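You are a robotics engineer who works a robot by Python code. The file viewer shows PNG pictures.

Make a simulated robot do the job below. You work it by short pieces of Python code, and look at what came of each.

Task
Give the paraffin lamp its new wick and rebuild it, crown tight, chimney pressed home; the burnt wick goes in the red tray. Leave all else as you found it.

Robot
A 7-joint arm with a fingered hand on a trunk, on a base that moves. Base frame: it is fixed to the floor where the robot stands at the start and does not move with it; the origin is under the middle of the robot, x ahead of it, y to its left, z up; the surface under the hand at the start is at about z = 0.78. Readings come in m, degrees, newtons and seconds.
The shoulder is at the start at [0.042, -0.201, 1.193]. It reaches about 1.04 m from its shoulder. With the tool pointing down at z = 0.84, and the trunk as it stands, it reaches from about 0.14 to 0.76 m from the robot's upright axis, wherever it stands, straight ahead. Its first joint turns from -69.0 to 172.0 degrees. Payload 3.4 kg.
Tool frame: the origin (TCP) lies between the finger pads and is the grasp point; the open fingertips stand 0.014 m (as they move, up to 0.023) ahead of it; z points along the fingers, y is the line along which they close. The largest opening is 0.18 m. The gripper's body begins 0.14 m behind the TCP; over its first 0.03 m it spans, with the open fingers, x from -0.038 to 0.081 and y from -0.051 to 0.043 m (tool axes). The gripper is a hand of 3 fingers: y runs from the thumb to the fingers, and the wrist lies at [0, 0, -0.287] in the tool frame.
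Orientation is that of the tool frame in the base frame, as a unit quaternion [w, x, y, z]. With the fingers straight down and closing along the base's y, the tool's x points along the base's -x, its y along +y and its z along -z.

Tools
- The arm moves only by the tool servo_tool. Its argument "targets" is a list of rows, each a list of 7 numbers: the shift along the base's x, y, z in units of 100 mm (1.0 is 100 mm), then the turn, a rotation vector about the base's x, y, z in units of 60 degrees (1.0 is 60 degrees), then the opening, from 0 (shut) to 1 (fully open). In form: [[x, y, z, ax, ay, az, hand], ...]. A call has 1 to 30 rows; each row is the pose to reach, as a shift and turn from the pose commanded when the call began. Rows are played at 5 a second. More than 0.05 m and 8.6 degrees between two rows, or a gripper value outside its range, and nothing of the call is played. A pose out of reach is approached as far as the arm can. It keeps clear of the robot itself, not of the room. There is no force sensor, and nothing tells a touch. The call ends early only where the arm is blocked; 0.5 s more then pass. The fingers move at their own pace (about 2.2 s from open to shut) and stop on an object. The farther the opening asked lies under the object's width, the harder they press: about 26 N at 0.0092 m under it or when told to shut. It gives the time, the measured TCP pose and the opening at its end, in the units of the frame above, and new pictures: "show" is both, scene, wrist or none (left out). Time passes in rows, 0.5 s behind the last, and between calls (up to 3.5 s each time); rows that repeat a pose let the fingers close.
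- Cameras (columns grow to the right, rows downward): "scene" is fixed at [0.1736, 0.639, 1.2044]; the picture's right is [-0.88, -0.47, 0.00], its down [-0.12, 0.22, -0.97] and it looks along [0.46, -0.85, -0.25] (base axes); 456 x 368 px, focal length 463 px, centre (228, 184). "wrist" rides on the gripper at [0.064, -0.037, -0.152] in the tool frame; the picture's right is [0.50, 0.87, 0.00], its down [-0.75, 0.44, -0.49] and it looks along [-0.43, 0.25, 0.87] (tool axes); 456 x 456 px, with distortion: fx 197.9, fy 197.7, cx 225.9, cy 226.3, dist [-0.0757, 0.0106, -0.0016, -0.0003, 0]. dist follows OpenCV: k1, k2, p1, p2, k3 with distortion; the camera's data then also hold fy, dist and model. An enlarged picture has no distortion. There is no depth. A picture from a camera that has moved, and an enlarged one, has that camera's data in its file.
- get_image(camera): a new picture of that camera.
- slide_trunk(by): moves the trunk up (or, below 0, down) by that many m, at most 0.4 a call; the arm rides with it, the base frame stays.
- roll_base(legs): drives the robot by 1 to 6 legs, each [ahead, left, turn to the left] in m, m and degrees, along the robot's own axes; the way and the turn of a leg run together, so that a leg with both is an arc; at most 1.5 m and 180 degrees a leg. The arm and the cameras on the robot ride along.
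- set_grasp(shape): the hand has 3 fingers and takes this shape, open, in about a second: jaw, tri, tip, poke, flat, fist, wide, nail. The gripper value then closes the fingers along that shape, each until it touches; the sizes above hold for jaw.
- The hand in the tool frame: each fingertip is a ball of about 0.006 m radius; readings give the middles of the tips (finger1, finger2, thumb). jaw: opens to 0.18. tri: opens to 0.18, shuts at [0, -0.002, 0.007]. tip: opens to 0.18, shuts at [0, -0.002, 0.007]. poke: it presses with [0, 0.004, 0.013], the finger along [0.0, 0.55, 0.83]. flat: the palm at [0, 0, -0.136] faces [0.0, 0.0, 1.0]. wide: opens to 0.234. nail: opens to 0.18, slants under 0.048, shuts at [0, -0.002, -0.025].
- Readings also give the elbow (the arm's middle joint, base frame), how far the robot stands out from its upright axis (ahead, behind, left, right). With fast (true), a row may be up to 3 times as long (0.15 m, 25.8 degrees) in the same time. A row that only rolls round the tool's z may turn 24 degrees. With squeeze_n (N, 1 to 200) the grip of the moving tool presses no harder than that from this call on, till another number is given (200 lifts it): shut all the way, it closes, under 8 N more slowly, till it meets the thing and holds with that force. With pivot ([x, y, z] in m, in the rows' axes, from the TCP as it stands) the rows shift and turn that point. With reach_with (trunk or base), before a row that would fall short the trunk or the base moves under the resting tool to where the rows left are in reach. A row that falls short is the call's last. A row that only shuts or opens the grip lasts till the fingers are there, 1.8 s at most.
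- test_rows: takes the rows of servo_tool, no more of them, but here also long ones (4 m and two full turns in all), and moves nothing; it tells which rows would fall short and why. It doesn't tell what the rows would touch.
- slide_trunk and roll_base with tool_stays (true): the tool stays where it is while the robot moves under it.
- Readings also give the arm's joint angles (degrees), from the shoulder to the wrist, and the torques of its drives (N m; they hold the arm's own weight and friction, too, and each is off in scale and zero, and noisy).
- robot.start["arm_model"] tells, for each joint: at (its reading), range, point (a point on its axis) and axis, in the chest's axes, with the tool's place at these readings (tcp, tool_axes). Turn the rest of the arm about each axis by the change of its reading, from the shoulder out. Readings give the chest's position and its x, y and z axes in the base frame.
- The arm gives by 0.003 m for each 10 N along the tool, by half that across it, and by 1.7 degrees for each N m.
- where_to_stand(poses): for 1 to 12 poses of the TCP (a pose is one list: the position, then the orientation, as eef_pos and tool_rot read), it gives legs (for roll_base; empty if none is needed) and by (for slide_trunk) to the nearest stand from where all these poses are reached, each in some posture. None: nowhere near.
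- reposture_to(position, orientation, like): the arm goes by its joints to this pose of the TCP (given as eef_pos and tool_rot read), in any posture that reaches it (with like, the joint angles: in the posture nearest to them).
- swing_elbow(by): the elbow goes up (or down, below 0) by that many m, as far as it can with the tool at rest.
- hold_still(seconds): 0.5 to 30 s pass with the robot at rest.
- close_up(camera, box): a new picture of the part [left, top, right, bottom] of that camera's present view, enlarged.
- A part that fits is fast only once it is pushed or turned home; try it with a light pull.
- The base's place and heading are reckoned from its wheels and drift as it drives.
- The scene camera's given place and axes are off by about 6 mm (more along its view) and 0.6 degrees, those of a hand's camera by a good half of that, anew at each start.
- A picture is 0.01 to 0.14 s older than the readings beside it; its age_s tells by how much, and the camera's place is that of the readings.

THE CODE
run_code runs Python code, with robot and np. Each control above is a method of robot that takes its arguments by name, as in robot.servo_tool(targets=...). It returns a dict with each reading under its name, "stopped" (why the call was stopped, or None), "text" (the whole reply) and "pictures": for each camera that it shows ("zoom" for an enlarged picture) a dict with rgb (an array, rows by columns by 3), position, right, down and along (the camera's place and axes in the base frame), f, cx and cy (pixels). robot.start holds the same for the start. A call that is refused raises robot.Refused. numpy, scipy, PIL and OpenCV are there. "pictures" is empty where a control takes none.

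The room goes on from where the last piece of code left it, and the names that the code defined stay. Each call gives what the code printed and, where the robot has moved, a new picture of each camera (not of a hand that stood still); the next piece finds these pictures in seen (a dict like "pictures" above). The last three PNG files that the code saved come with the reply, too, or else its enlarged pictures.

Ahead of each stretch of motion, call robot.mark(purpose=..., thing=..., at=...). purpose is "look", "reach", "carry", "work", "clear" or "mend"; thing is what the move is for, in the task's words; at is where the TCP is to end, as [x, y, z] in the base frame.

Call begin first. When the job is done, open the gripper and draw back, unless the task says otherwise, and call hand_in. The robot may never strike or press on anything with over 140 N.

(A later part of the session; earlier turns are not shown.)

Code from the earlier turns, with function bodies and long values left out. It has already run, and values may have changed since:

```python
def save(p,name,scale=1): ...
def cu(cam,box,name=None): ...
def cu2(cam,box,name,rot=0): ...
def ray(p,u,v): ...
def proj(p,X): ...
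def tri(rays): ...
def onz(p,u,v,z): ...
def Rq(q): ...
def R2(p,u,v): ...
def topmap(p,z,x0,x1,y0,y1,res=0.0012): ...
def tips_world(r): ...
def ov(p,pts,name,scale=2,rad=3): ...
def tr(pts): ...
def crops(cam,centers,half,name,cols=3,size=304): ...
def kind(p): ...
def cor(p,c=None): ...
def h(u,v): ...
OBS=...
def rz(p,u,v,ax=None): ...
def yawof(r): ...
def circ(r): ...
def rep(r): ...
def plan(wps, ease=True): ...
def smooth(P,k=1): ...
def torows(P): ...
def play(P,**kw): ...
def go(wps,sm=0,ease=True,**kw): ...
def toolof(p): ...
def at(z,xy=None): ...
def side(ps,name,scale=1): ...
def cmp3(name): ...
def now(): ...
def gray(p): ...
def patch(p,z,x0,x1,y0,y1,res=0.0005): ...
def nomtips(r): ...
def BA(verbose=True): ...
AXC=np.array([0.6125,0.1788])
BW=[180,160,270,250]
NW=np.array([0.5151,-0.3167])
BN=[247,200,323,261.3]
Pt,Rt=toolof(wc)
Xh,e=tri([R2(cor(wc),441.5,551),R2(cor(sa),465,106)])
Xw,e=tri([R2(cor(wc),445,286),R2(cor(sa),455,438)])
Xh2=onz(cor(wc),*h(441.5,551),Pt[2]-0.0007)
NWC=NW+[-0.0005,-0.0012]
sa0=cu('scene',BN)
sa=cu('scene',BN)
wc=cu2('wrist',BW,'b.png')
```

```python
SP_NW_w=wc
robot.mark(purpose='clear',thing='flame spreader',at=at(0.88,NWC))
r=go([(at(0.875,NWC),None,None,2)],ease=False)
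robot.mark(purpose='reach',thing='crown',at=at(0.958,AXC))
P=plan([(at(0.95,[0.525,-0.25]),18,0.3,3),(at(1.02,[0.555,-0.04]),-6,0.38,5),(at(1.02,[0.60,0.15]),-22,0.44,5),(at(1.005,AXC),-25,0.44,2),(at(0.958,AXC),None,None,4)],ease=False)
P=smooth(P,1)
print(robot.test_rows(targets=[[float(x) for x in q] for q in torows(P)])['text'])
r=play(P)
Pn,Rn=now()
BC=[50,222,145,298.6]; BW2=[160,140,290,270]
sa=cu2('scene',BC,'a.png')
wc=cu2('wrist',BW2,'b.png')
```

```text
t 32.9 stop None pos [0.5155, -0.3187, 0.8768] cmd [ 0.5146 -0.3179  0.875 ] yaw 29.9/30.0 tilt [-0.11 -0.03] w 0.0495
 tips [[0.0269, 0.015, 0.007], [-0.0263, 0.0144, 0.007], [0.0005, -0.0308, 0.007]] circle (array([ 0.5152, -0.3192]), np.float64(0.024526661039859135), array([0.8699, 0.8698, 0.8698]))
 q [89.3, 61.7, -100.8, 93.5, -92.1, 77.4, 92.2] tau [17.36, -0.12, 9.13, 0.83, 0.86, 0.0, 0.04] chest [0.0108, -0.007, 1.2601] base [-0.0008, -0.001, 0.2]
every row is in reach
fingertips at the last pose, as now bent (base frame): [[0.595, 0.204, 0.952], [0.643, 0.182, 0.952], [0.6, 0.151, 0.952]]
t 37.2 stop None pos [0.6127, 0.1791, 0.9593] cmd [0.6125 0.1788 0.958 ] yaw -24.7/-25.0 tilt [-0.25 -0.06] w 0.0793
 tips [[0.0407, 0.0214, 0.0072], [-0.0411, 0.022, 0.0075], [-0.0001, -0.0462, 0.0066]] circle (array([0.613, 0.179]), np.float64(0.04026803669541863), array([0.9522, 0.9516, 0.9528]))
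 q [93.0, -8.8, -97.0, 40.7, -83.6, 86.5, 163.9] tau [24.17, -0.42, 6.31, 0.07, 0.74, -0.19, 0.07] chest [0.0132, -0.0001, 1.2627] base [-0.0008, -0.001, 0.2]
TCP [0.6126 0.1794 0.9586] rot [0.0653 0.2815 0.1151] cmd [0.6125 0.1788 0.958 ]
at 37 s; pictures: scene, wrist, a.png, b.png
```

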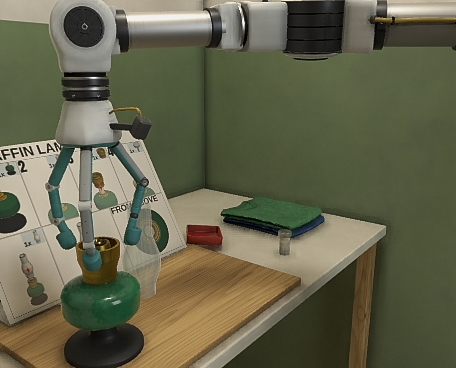

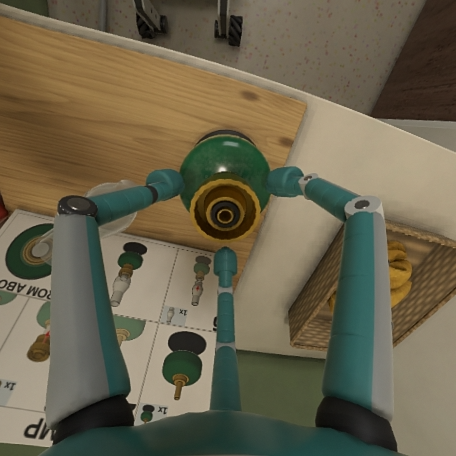

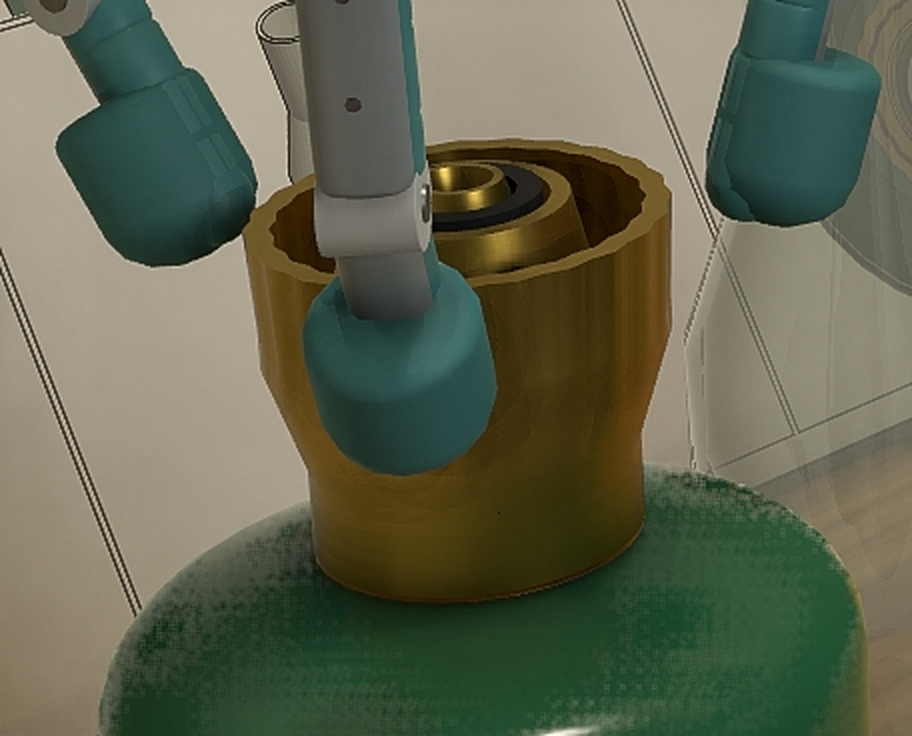

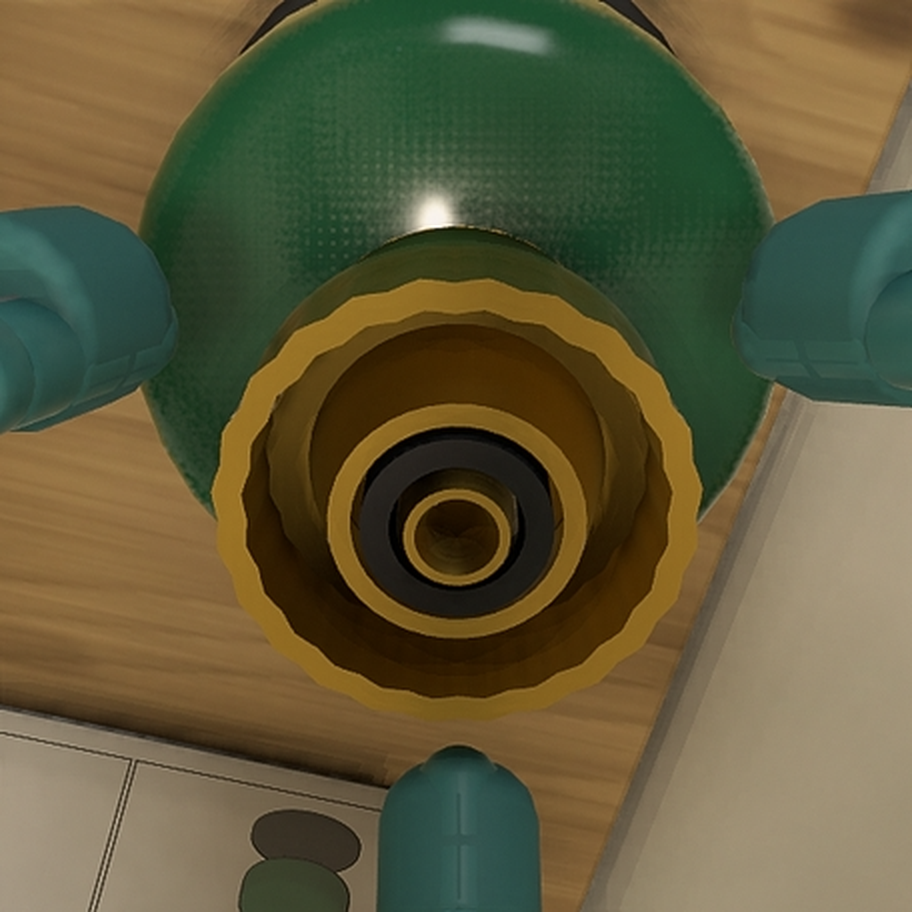

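```python
Pt,Rt=toolof(wc); X=onz(cor(wc),*h(456,537),0.9655); print('tube',X,X-Pt)
OBS['tube'].append((wc,*h(456,537),1))
BF=[55,285,158,368]
foot0=cu('scene',BF)
r=go([(None,None,0.0,1)],squeeze_n=26)
c0=cu('scene',BC); wc0=cu('wrist',BW2)
robot.mark(purpose='work',thing='crown',at=at(0.958,AXC))
r=go([(at(0.958,AXC),12,None,5)])
c1=cu('scene',BC); wc1=cu('wrist',BW2); foot1=cu('scene',BF)
side([c0,c1],'a.png',1.5); side([wc0,wc1],'b.png',1.5)
d=np.clip(128+4*(foot1['rgb'].astype(int)-foot0['rgb'].astype(int)),0,255).astype(np.uint8)
side([foot0,foot1,d],'c.png')
```

```text
tube [0.611  0.1789 0.9655] [-0.0015 -0.0005  0.0069]
t 38.8 stop None pos [0.6129, 0.1777, 0.9598] cmd [0.6125 0.1788 0.958 ] yaw -24.7/-25.0 tilt [-0.25 -0.06] w 0.0547
 tips [[0.0285, 0.0165, 0.0072], [-0.0262, 0.0167, 0.0075], [0.0006, -0.0325, 0.0062]] circle (array([0.6117, 0.1778]), np.float64(0.026167214485368656), array([0.9527, 0.9522, 0.9537]))
 q [93.0, -8.8, -97.0, 40.6, -83.6, 86.5, 163.8] tau [25.72, -0.06, 7.24, -0.46, 0.79, -0.83, 0.07] chest [0.0131, -0.0003, 1.2626] base [-0.0008, -0.001, 0.2]
t 40.4 stop None pos [0.6133, 0.1777, 0.96] cmd [0.6125 0.1788 0.958 ] yaw 11.9/12.0 tilt [-0.38  0.31] w 0.0545
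 tips [[0.0288, 0.0162, 0.0062], [-0.0273, 0.0171, 0.0071], [0.0006, -0.0325, 0.0062]] circle (array([0.6128, 0.1777]), np.float64(0.026581030029105016), array([0.9541, 0.9529, 0.9536]))
 q [92.7, -8.8, -96.4, 40.4, -84.0, 86.7, 127.0] tau [26.34, 0.41, 7.35, -0.91, 0.43, -0.71, -0.06] chest [0.0131, -0.0004, 1.2627] base [-0.0008, -0.001, 0.2]
at 40 s; pictures: scene, wrist, a.png, b.png, c.png
```

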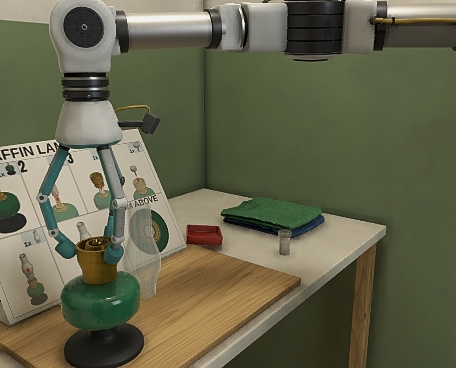

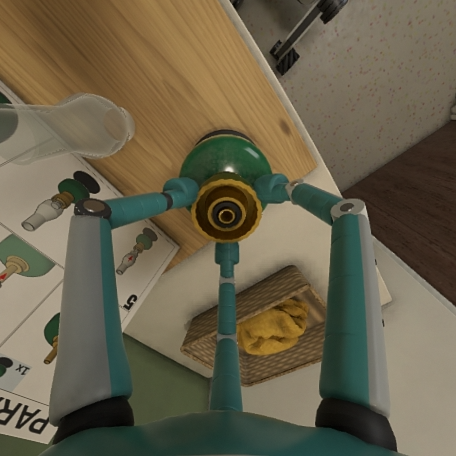

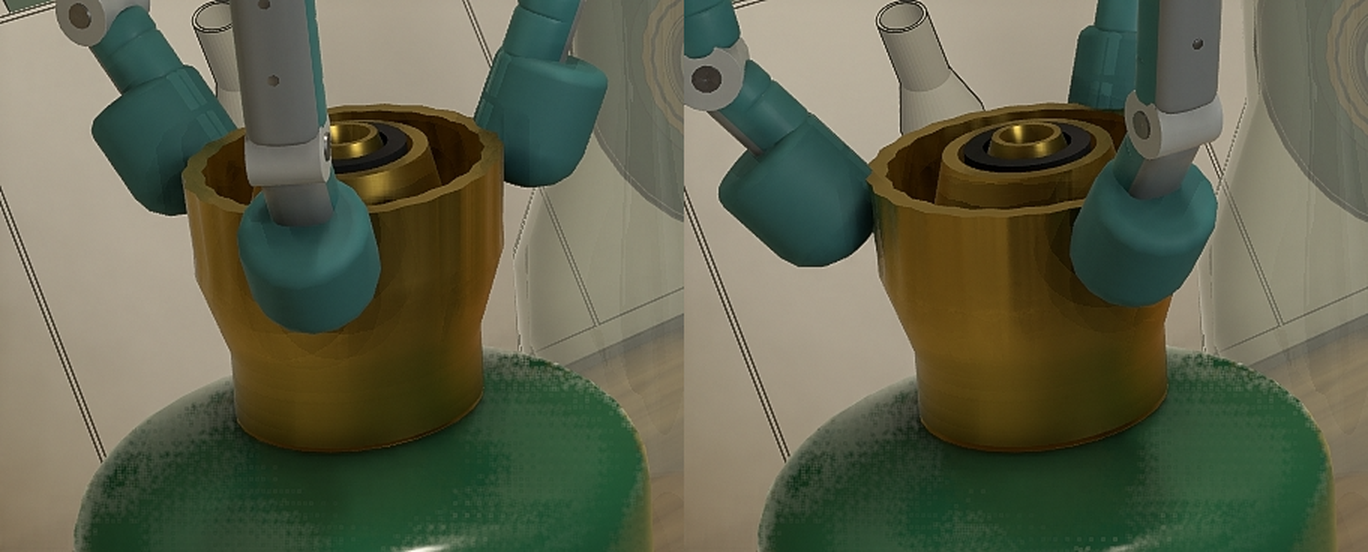

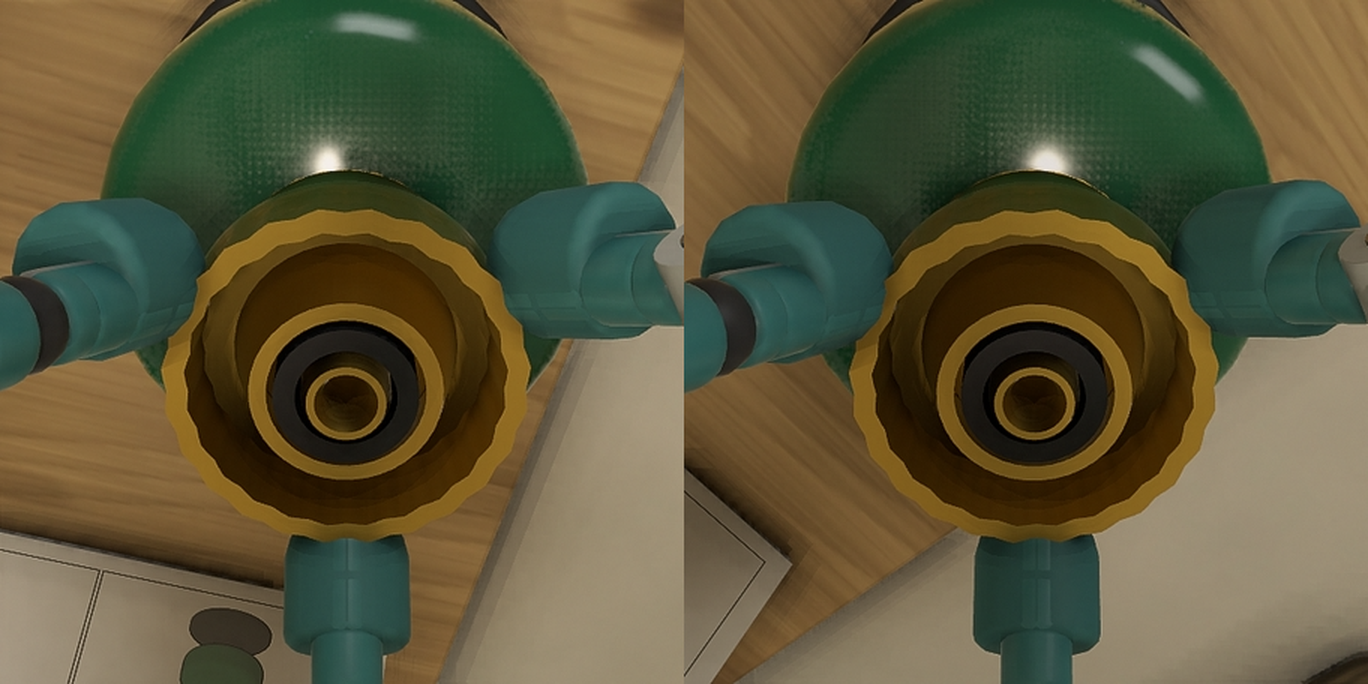

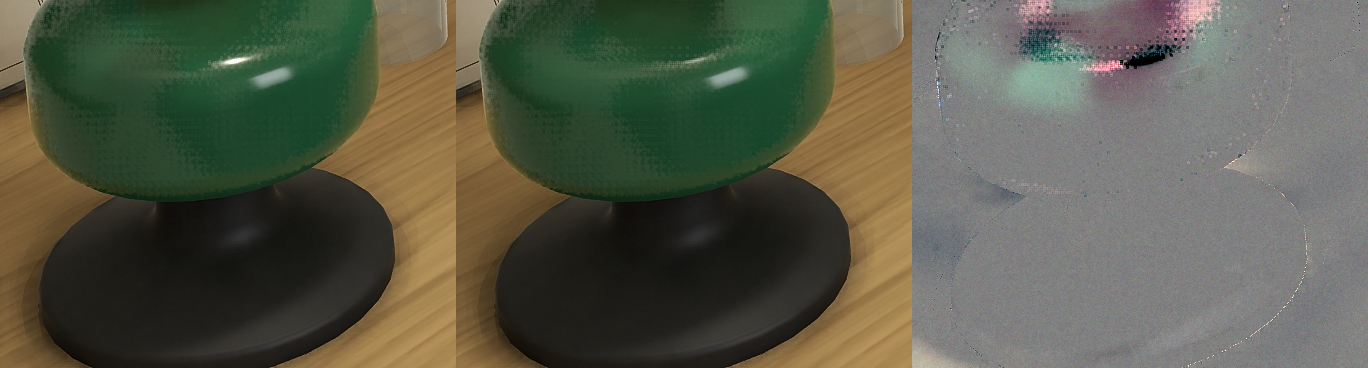

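```python
AXC=np.array([0.6118,0.1790])
r=go([(at(0.959,AXC),95+60,None,10)],ease=False) if False else None
P=plan([(at(0.9595,AXC),135,None,15)],ease=False)
r=play(P)
c2=cu('scene',BC); wc2=cu('wrist',BW2); foot2=cu('scene',BF)
side([c1,c2],'a.png',1.5); side([wc1,wc2],'b.png',1.5)
def diff(a,b): return np.clip(128+4*(b['rgb'].astype(int)-a['rgb'].astype(int)),0,255).astype(np.uint8)
side([foot0,foot2,diff(foot0,foot2)],'c.png')
```

```text
t 44.1 stop None pos [0.6124, 0.1788, 0.9605] cmd [0.6118 0.179  0.9595] yaw 135.1/135.0 tilt [-0.04 -0.11] w 0.0545
 tips [[0.0278, 0.0169, 0.0076], [-0.0273, 0.0171, 0.0071], [-0.0001, -0.0304, 0.0064]] circle (array([0.6116, 0.1777]), np.float64(0.02570760615234379), array([0.953 , 0.9534, 0.954 ]))
 q [92.4, -8.7, -95.0, 40.9, -85.8, 87.3, 4.5] tau [26.08, 0.83, 6.58, -0.22, 0.56, -0.08, 0.08] chest [0.0133, 0.0004, 1.2627] base [-0.0008, -0.001, 0.2]
at 44 s; pictures: scene, wrist, a.png, b.png, c.png
```

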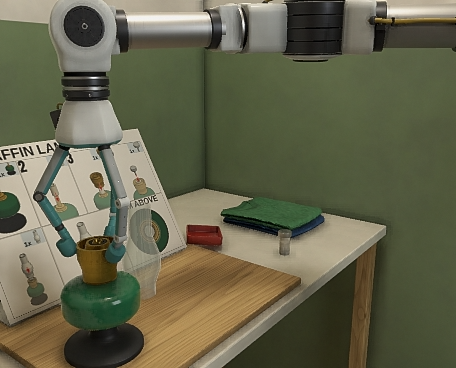

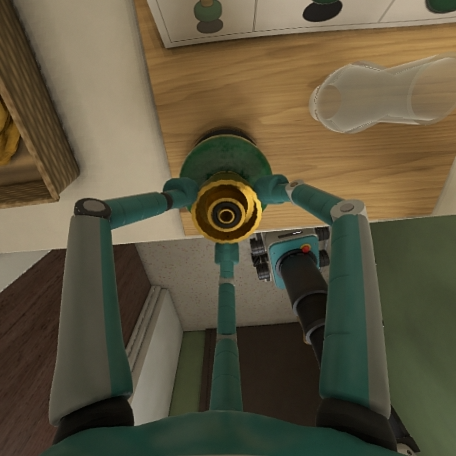

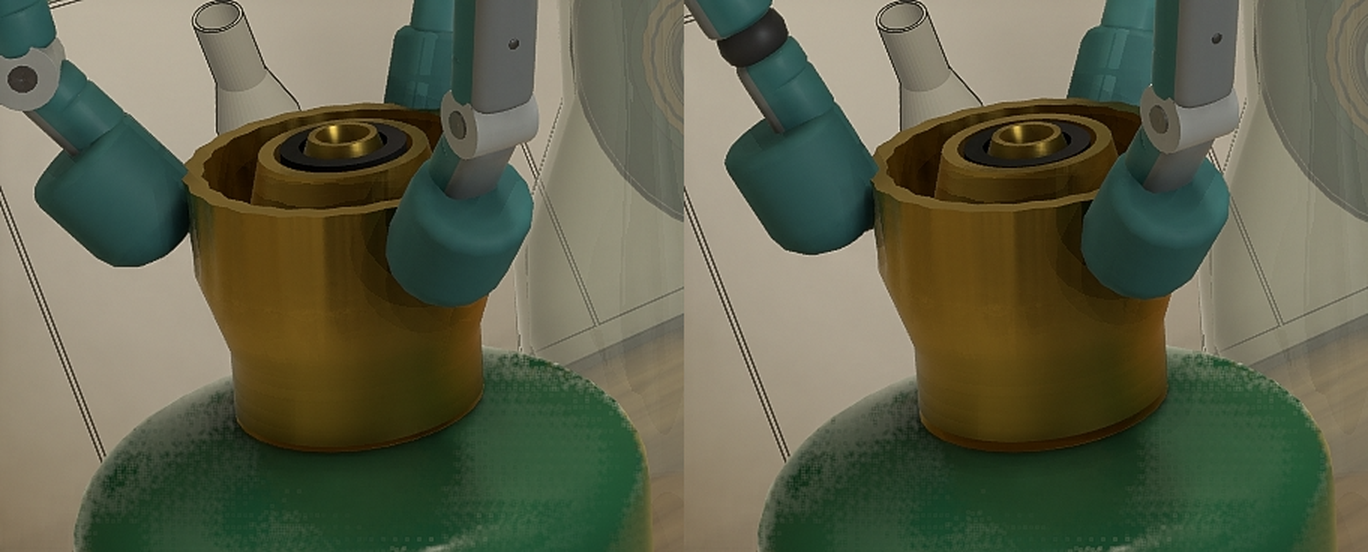

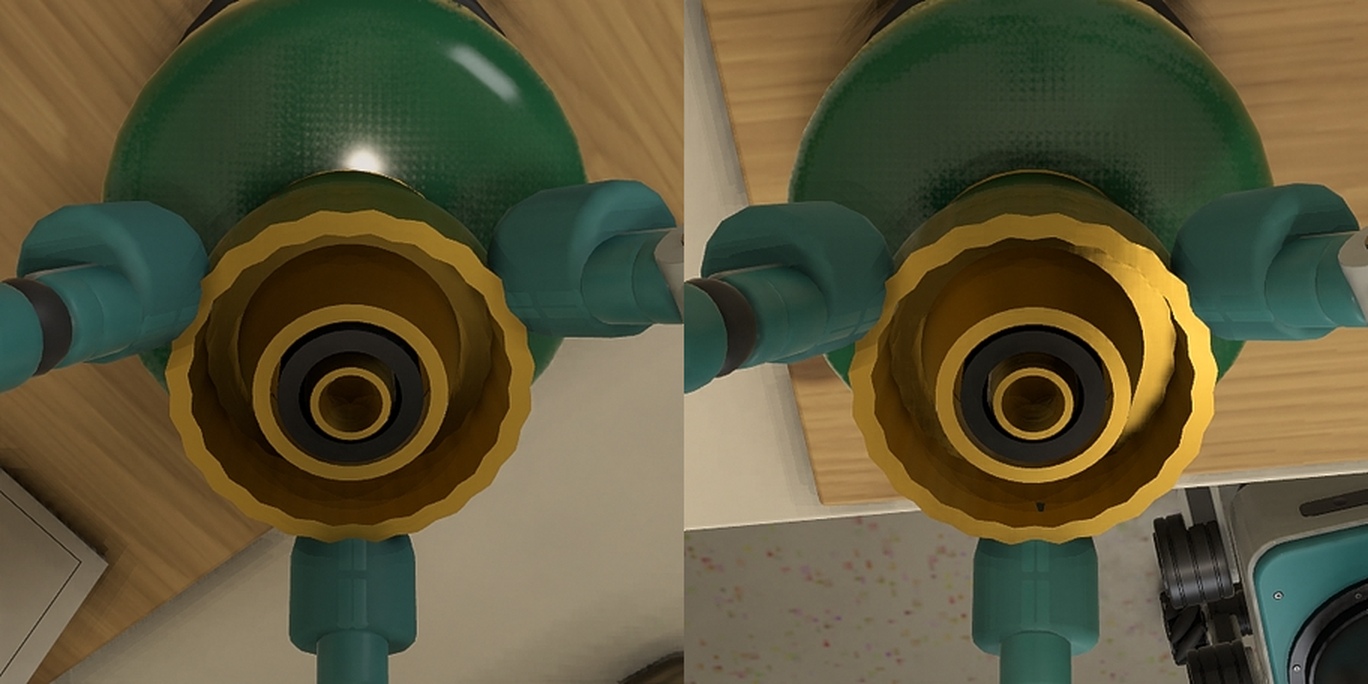

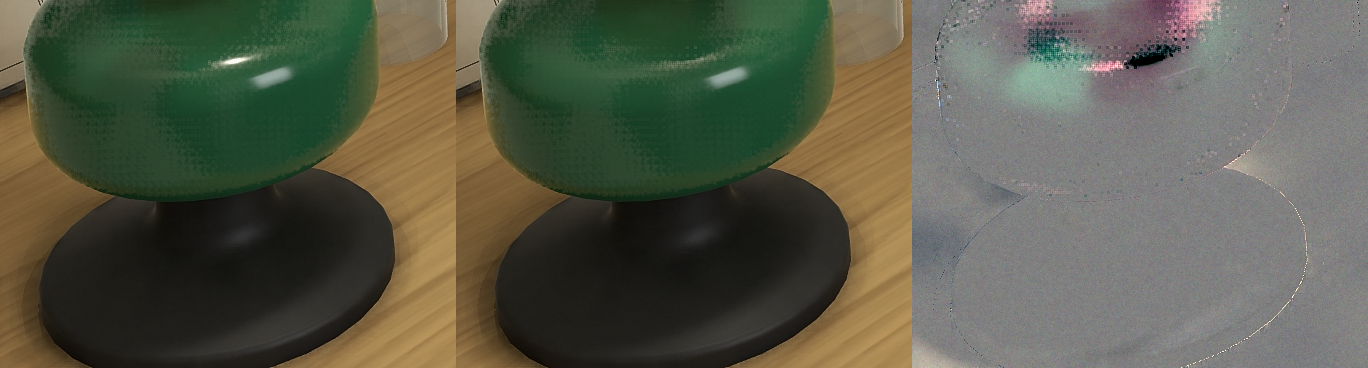

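```python
AXC=np.array([0.6115,0.1788])
P=plan([(at(0.9615,AXC),303,None,20)],ease=False)
r=play(P)
c3=cu('scene',BC); wc3=cu('wrist',BW2); foot3=cu('scene',BF)
side([c2,c3],'a.png',1.5); side([wc2,wc3],'b.png',1.5)
side([foot0,foot3,diff(foot0,foot3)],'c.png')
```

```text
t 48.5 stop None pos [0.6129, 0.1786, 0.9617] cmd [0.6115 0.1788 0.9615] yaw -57.2/303.0 tilt [-0.15  0.21] w 0.0545
 tips [[0.0278, 0.0158, 0.0072], [-0.0273, 0.0171, 0.0071], [0.0003, -0.0316, 0.0061]] circle (array([0.6132, 0.1787]), np.float64(0.025929816858318105), array([0.9546, 0.9545, 0.9556]))
 q [91.9, -8.5, -93.4, 41.0, -87.2, 87.9, -163.5] tau [26.4, -2.23, 7.6, -0.48, 0.93, -0.92, -0.04] chest [0.0131, -0.0023, 1.2623] base [-0.0008, -0.001, 0.2]
at 49 s; pictures: scene, wrist, a.png, b.png, c.png
```

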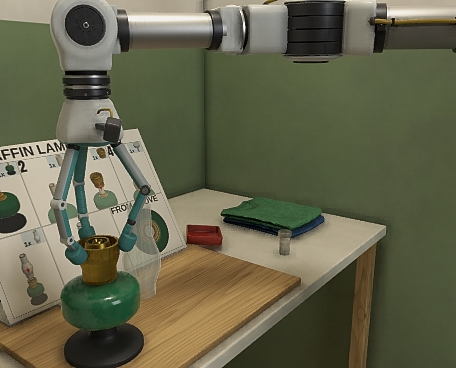

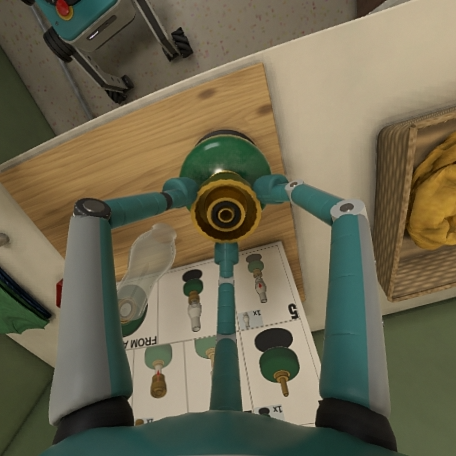

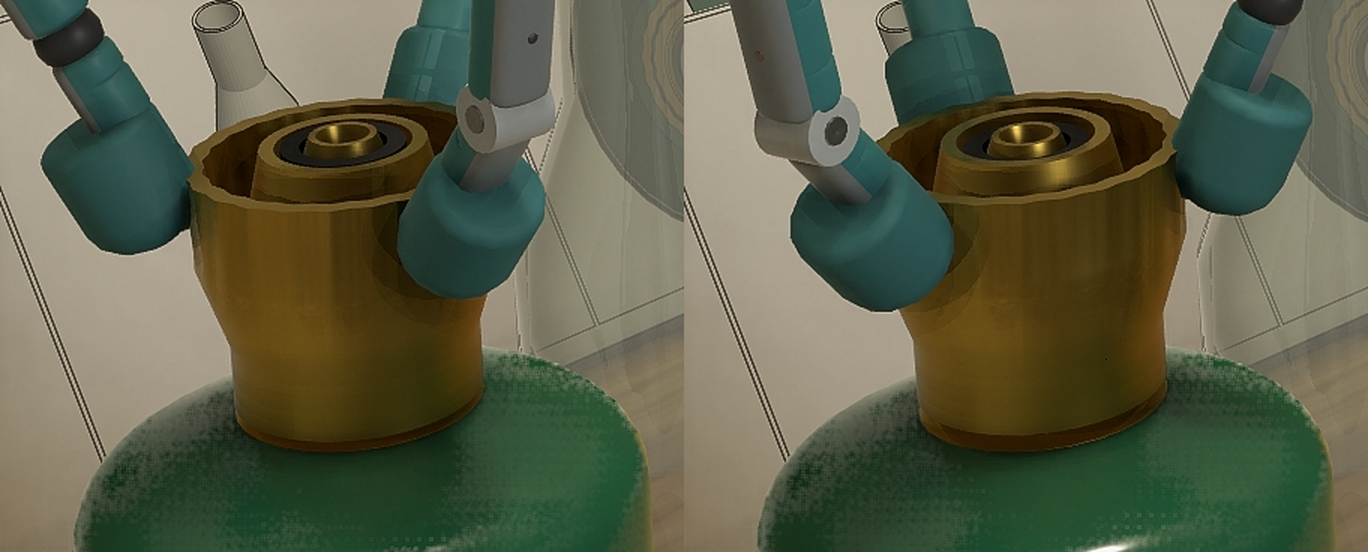

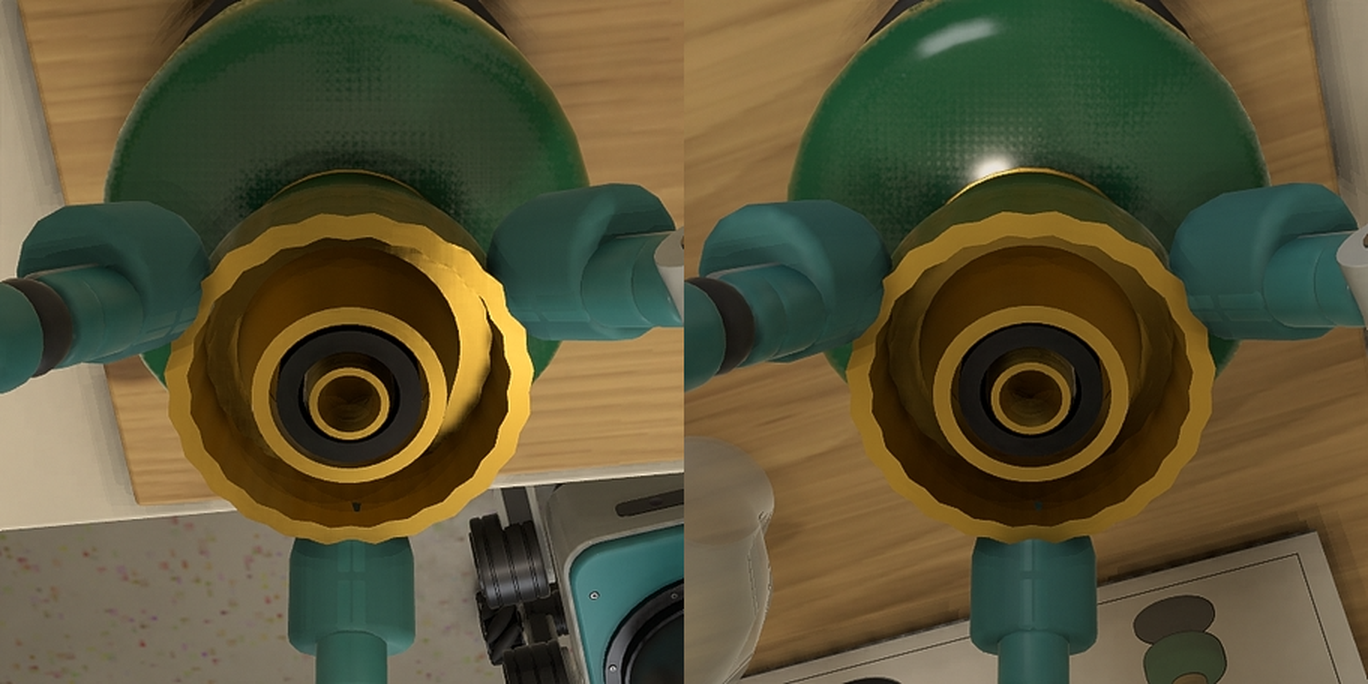

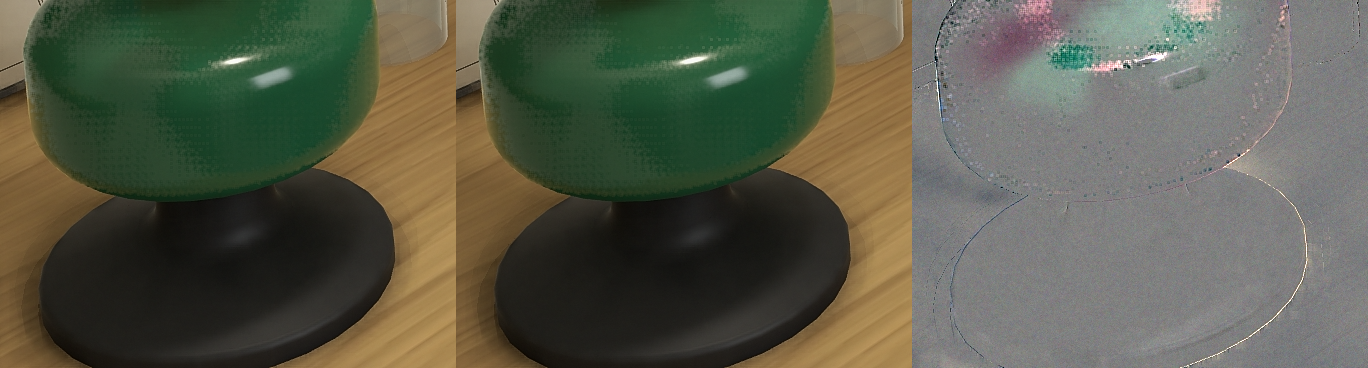

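```python
r=go([(at(0.9645,AXC),None,None,2)])
c4=cu('scene',BC); wc4=cu('wrist',BW2); foot4=cu('scene',BF)
side([c3,c4],'a.png',1.5); side([wc3,wc4],'b.png',1.5)
side([foot3,foot4,diff(foot3,foot4)],'c.png')
```

```text
t 49.1 stop None pos [0.6127, 0.1786, 0.962] cmd [0.6115 0.1788 0.9645] yaw -57.2/303.0 tilt [-0.15  0.21] w 0.0545
 tips [[0.0278, 0.0158, 0.0072], [-0.0273, 0.0171, 0.0071], [0.0003, -0.0316, 0.0061]] circle (array([0.613 , 0.1787]), np.float64(0.025929816858320166), array([0.9549, 0.9548, 0.9559]))
 q [92.0, -8.3, -93.4, 41.4, -87.2, 87.9, -163.2] tau [29.16, -0.93, 9.34, 0.21, 1.59, -0.49, 0.03] chest [0.0135, -0.002, 1.2622] base [-0.0009, -0.001, 0.2]
at 49 s; pictures: scene, wrist, a.png, b.png, c.png
```

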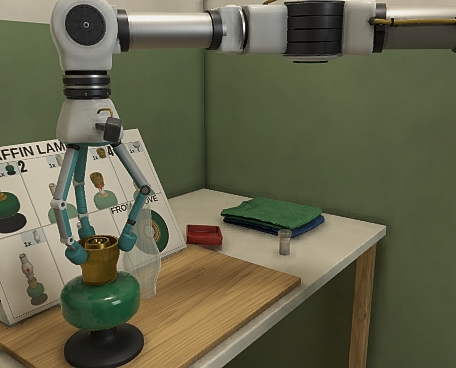

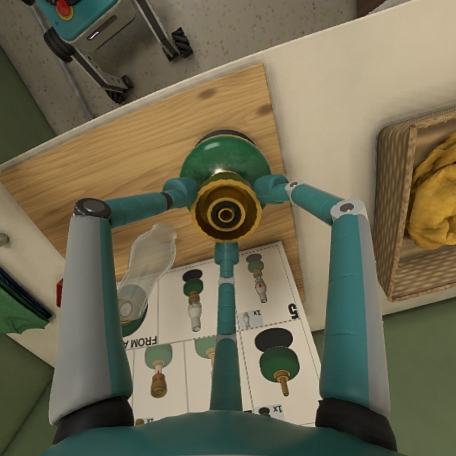

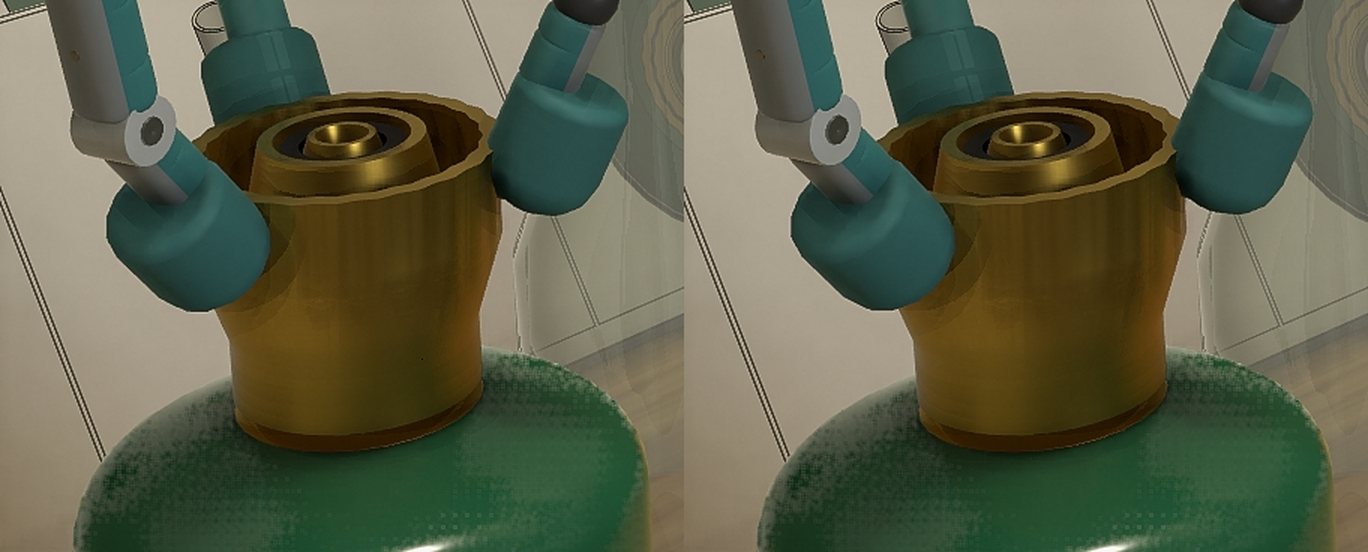

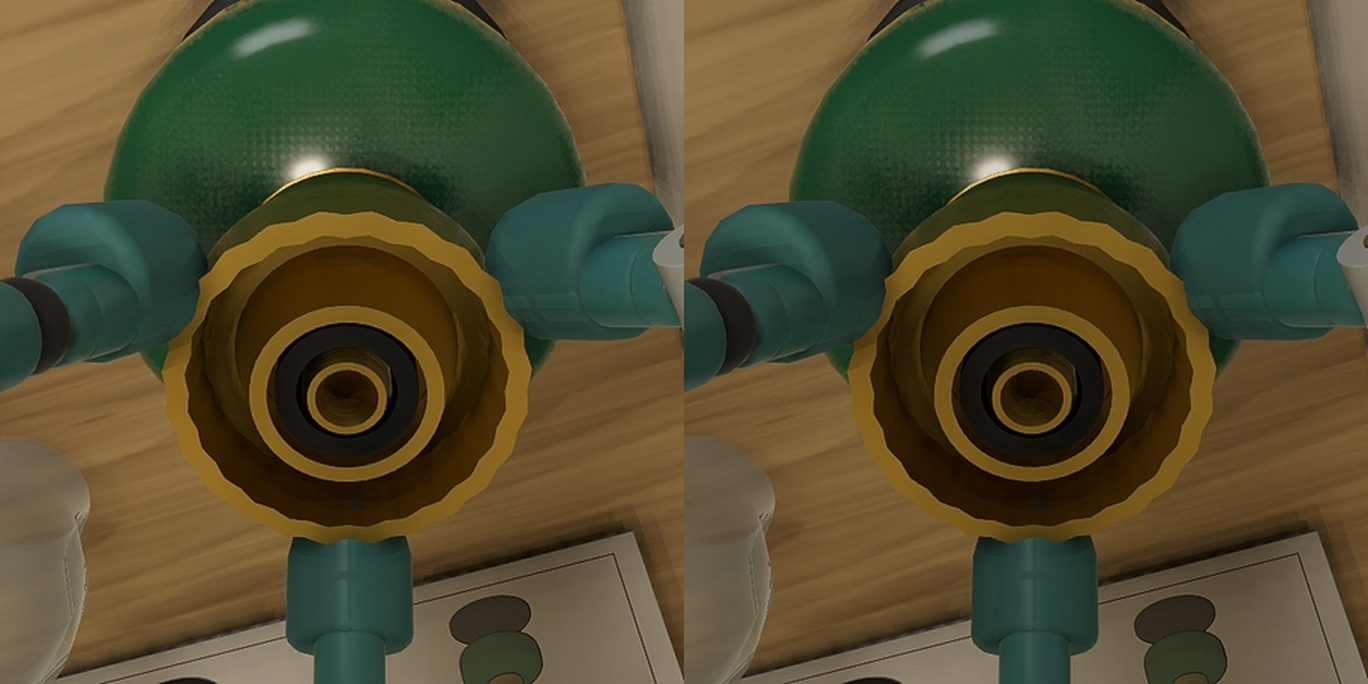

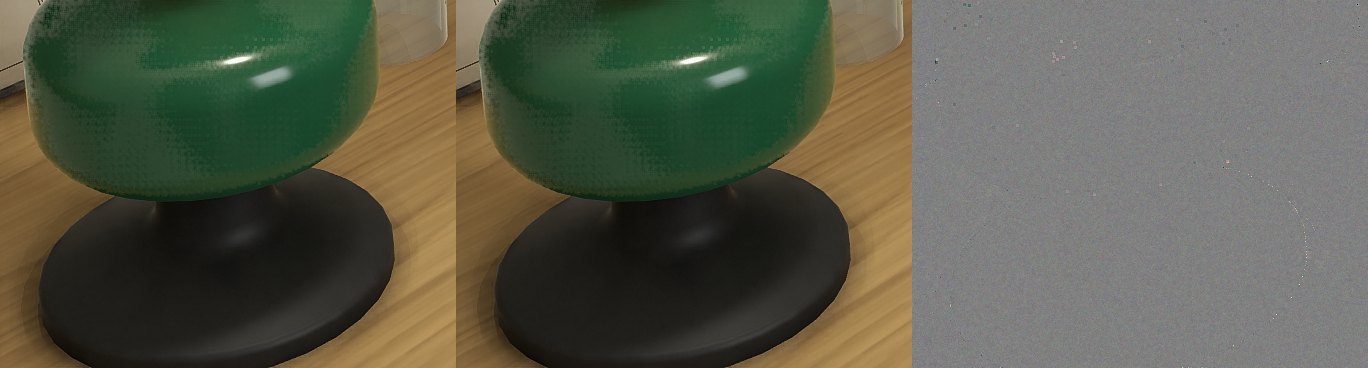

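```python
r=go([(at(0.961,AXC),None,None,1),(None,None,0.43,1)])
P=plan([(None,-25,None,15)],ease=False)
r=play(P)
AXC=np.array([0.6113,0.1786])
r=go([(at(0.9605,AXC),None,0.37,1),(None,None,0.0,1)])
P=plan([(at(0.9640,AXC),205,None,20)],ease=False)
r=play(P)
c5=cu('scene',BC); wc5=cu('wrist',BW2); foot5=cu('scene',BF)
side([c4,c5],'a.png',1.5); side([wc4,wc5],'b.png',1.5)
side([foot0,foot5,diff(foot0,foot5)],'c.png')
```

```text
t 50.9 stop None pos [0.6122, 0.1793, 0.9616] cmd [0.6115 0.1788 0.961 ] yaw -57.1/303.0 tilt [-0.05  0.16] w 0.0774
 tips [[0.0375, 0.0217, 0.0066], [-0.0389, 0.0236, 0.0069], [-0.0005, -0.0458, 0.0066]] circle (array([0.6121, 0.1777]), np.float64(0.03889536657177706), array([0.9551, 0.9546, 0.955 ]))
 q [91.9, -8.4, -93.3, 41.2, -87.2, 87.9, -163.3] tau [24.3, -0.01, 6.48, 0.42, 0.83, -0.06, 0.1] chest [0.013, -0.0032, 1.2623] base [-0.0008, -0.001, 0.2]
t 54.5 stop None pos [0.6124, 0.1802, 0.9628] cmd [0.6115 0.1788 0.961 ] yaw -24.8/-25.0 tilt [-0.2   0.16] w 0.0774
 tips [[0.0375, 0.0217, 0.0066], [-0.0389, 0.0236, 0.0069], [-0.0005, -0.0458, 0.0066]] circle (array([0.6132, 0.1789]), np.float64(0.03889511944750373), array([0.9564, 0.9558, 0.9561]))
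 q [92.5, -8.6, -96.9, 40.9, -83.9, 86.1, 164.1] tau [24.64, -0.75, 6.57, -0.51, 0.85, -0.04, 0.08] chest [0.0112, -0.0012, 1.2681] base [-0.0008, -0.001, 0.2]
t 56.8 stop None pos [0.6108, 0.1782, 0.9609] cmd [0.6113 0.1786 0.9605] yaw -24.7/-25.0 tilt [-0.17  0.27] w 0.0543
 tips [[0.0286, 0.0173, 0.0062], [-0.0279, 0.016, 0.007], [0.0, -0.0309, 0.0061]] circle (array([0.6107, 0.1797]), np.float64(0.026174156402763854), array([0.9549, 0.9538, 0.9547]))
 q [92.4, -8.4, -96.9, 41.3, -84.0, 85.9, 164.2] tau [26.5, -0.73, 7.44, -0.04, 1.22, -0.21, 0.06] chest [0.0116, -0.0015, 1.268] base [-0.0008, -0.001, 0.2]
t 61.4 stop None pos [0.6117, 0.1805, 0.9615] cmd [0.6113 0.1786 0.964 ] yaw -155.2/205.0 tilt [ 0.05 -0.22] w 0.0541
 tips [[0.0277, 0.0163, 0.007], [-0.028, 0.017, 0.0064], [0.0, -0.0309, 0.0061]] circle (array([0.6118, 0.1794]), np.float64(0.025933652754142965), array([0.9545, 0.9552, 0.9553]))
 q [91.7, -8.5, -94.4, 41.4, -86.8, 87.3, -65.1] tau [28.16, 1.39, 7.92, -0.4, 0.9, 0.35, -0.04] chest [0.0138, 0.0001, 1.2684] base [-0.0008, -0.001, 0.2]
at 61 s; pictures: scene, wrist, a.png, b.png, c.png
```

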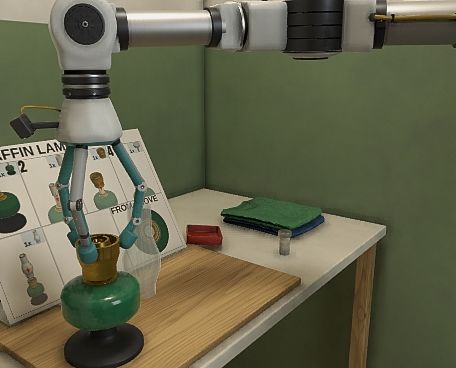

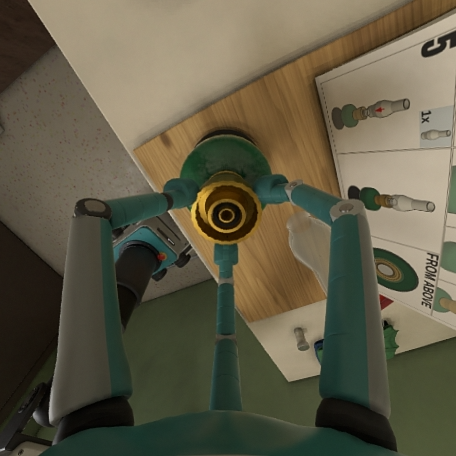

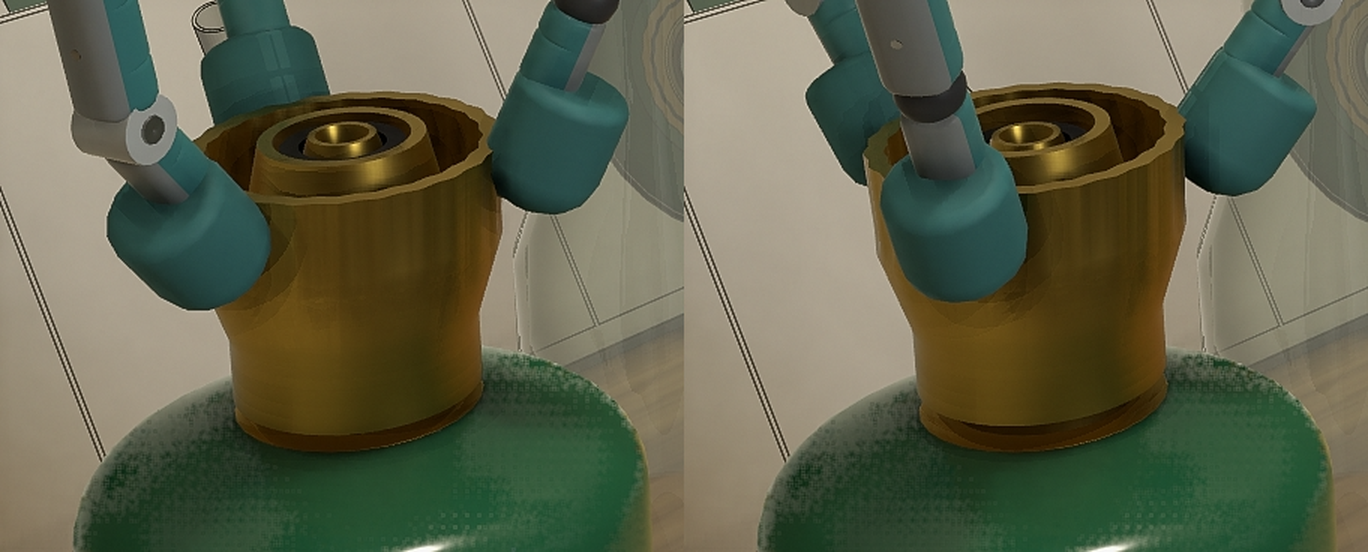

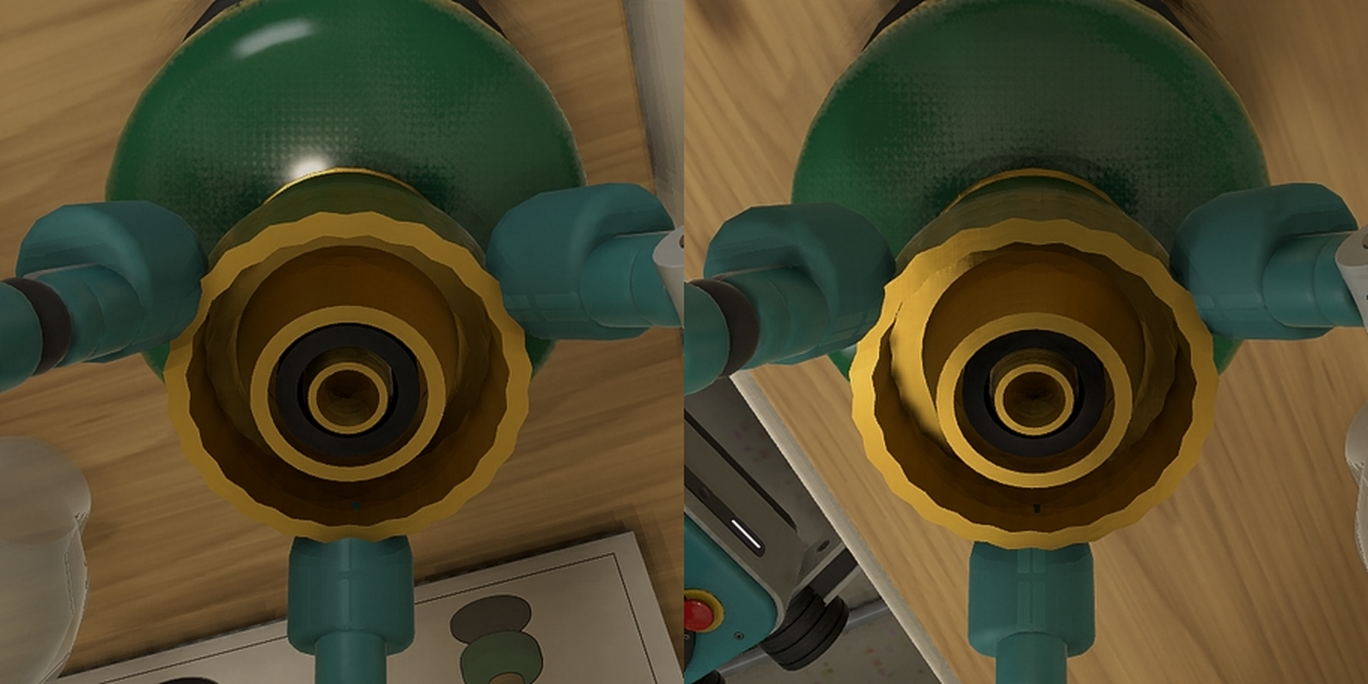

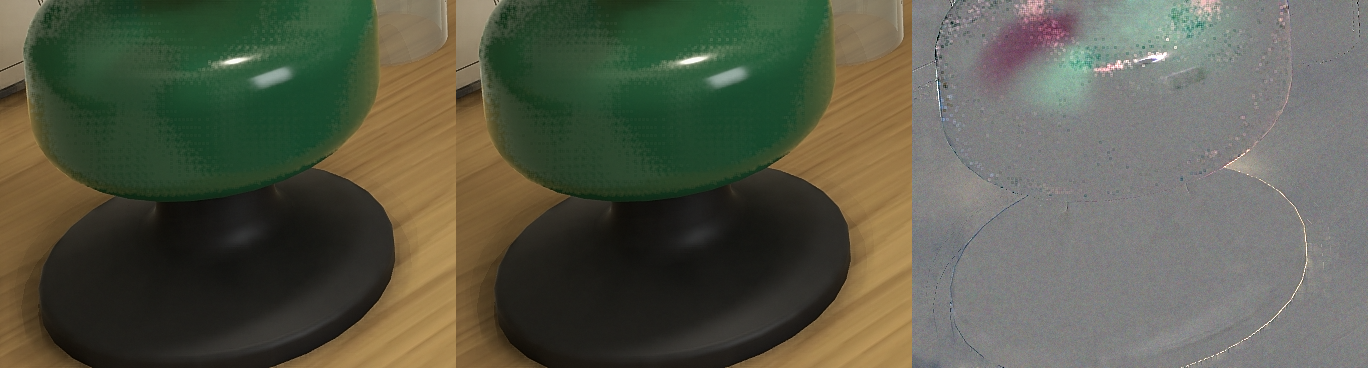

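```python
P=plan([(at(0.9648,AXC),303,None,9)],ease=False)
r=play(P)
c6=cu('scene',BC); wc6=cu('wrist',BW2); foot6=cu('scene',BF)
side([c5,c6],'a.png',1.5); side([wc5,wc6],'b.png',1.5)
side([foot0,foot6,diff(foot0,foot6)],'c.png')
```

```text
t 63.6 stop None pos [0.6114, 0.1784, 0.9646] cmd [0.6113 0.1786 0.9648] yaw -57.1/303.0 tilt [-0.05  0.16] w 0.0541
 tips [[0.0278, 0.0173, 0.0073], [-0.0275, 0.0153, 0.0069], [0.0, -0.0309, 0.0061]] circle (array([0.6117, 0.1795]), np.float64(0.02571582386836388), array([0.9574, 0.9576, 0.9585]))
 q [91.4, -8.3, -93.5, 41.3, -87.4, 87.6, -163.2] tau [28.76, -0.33, 8.83, -0.75, 1.03, -0.5, -0.05] chest [0.0133, -0.0004, 1.2686] base [-0.0008, -0.001, 0.2]
at 64 s; pictures: scene, wrist, a.png, b.png, c.png
```

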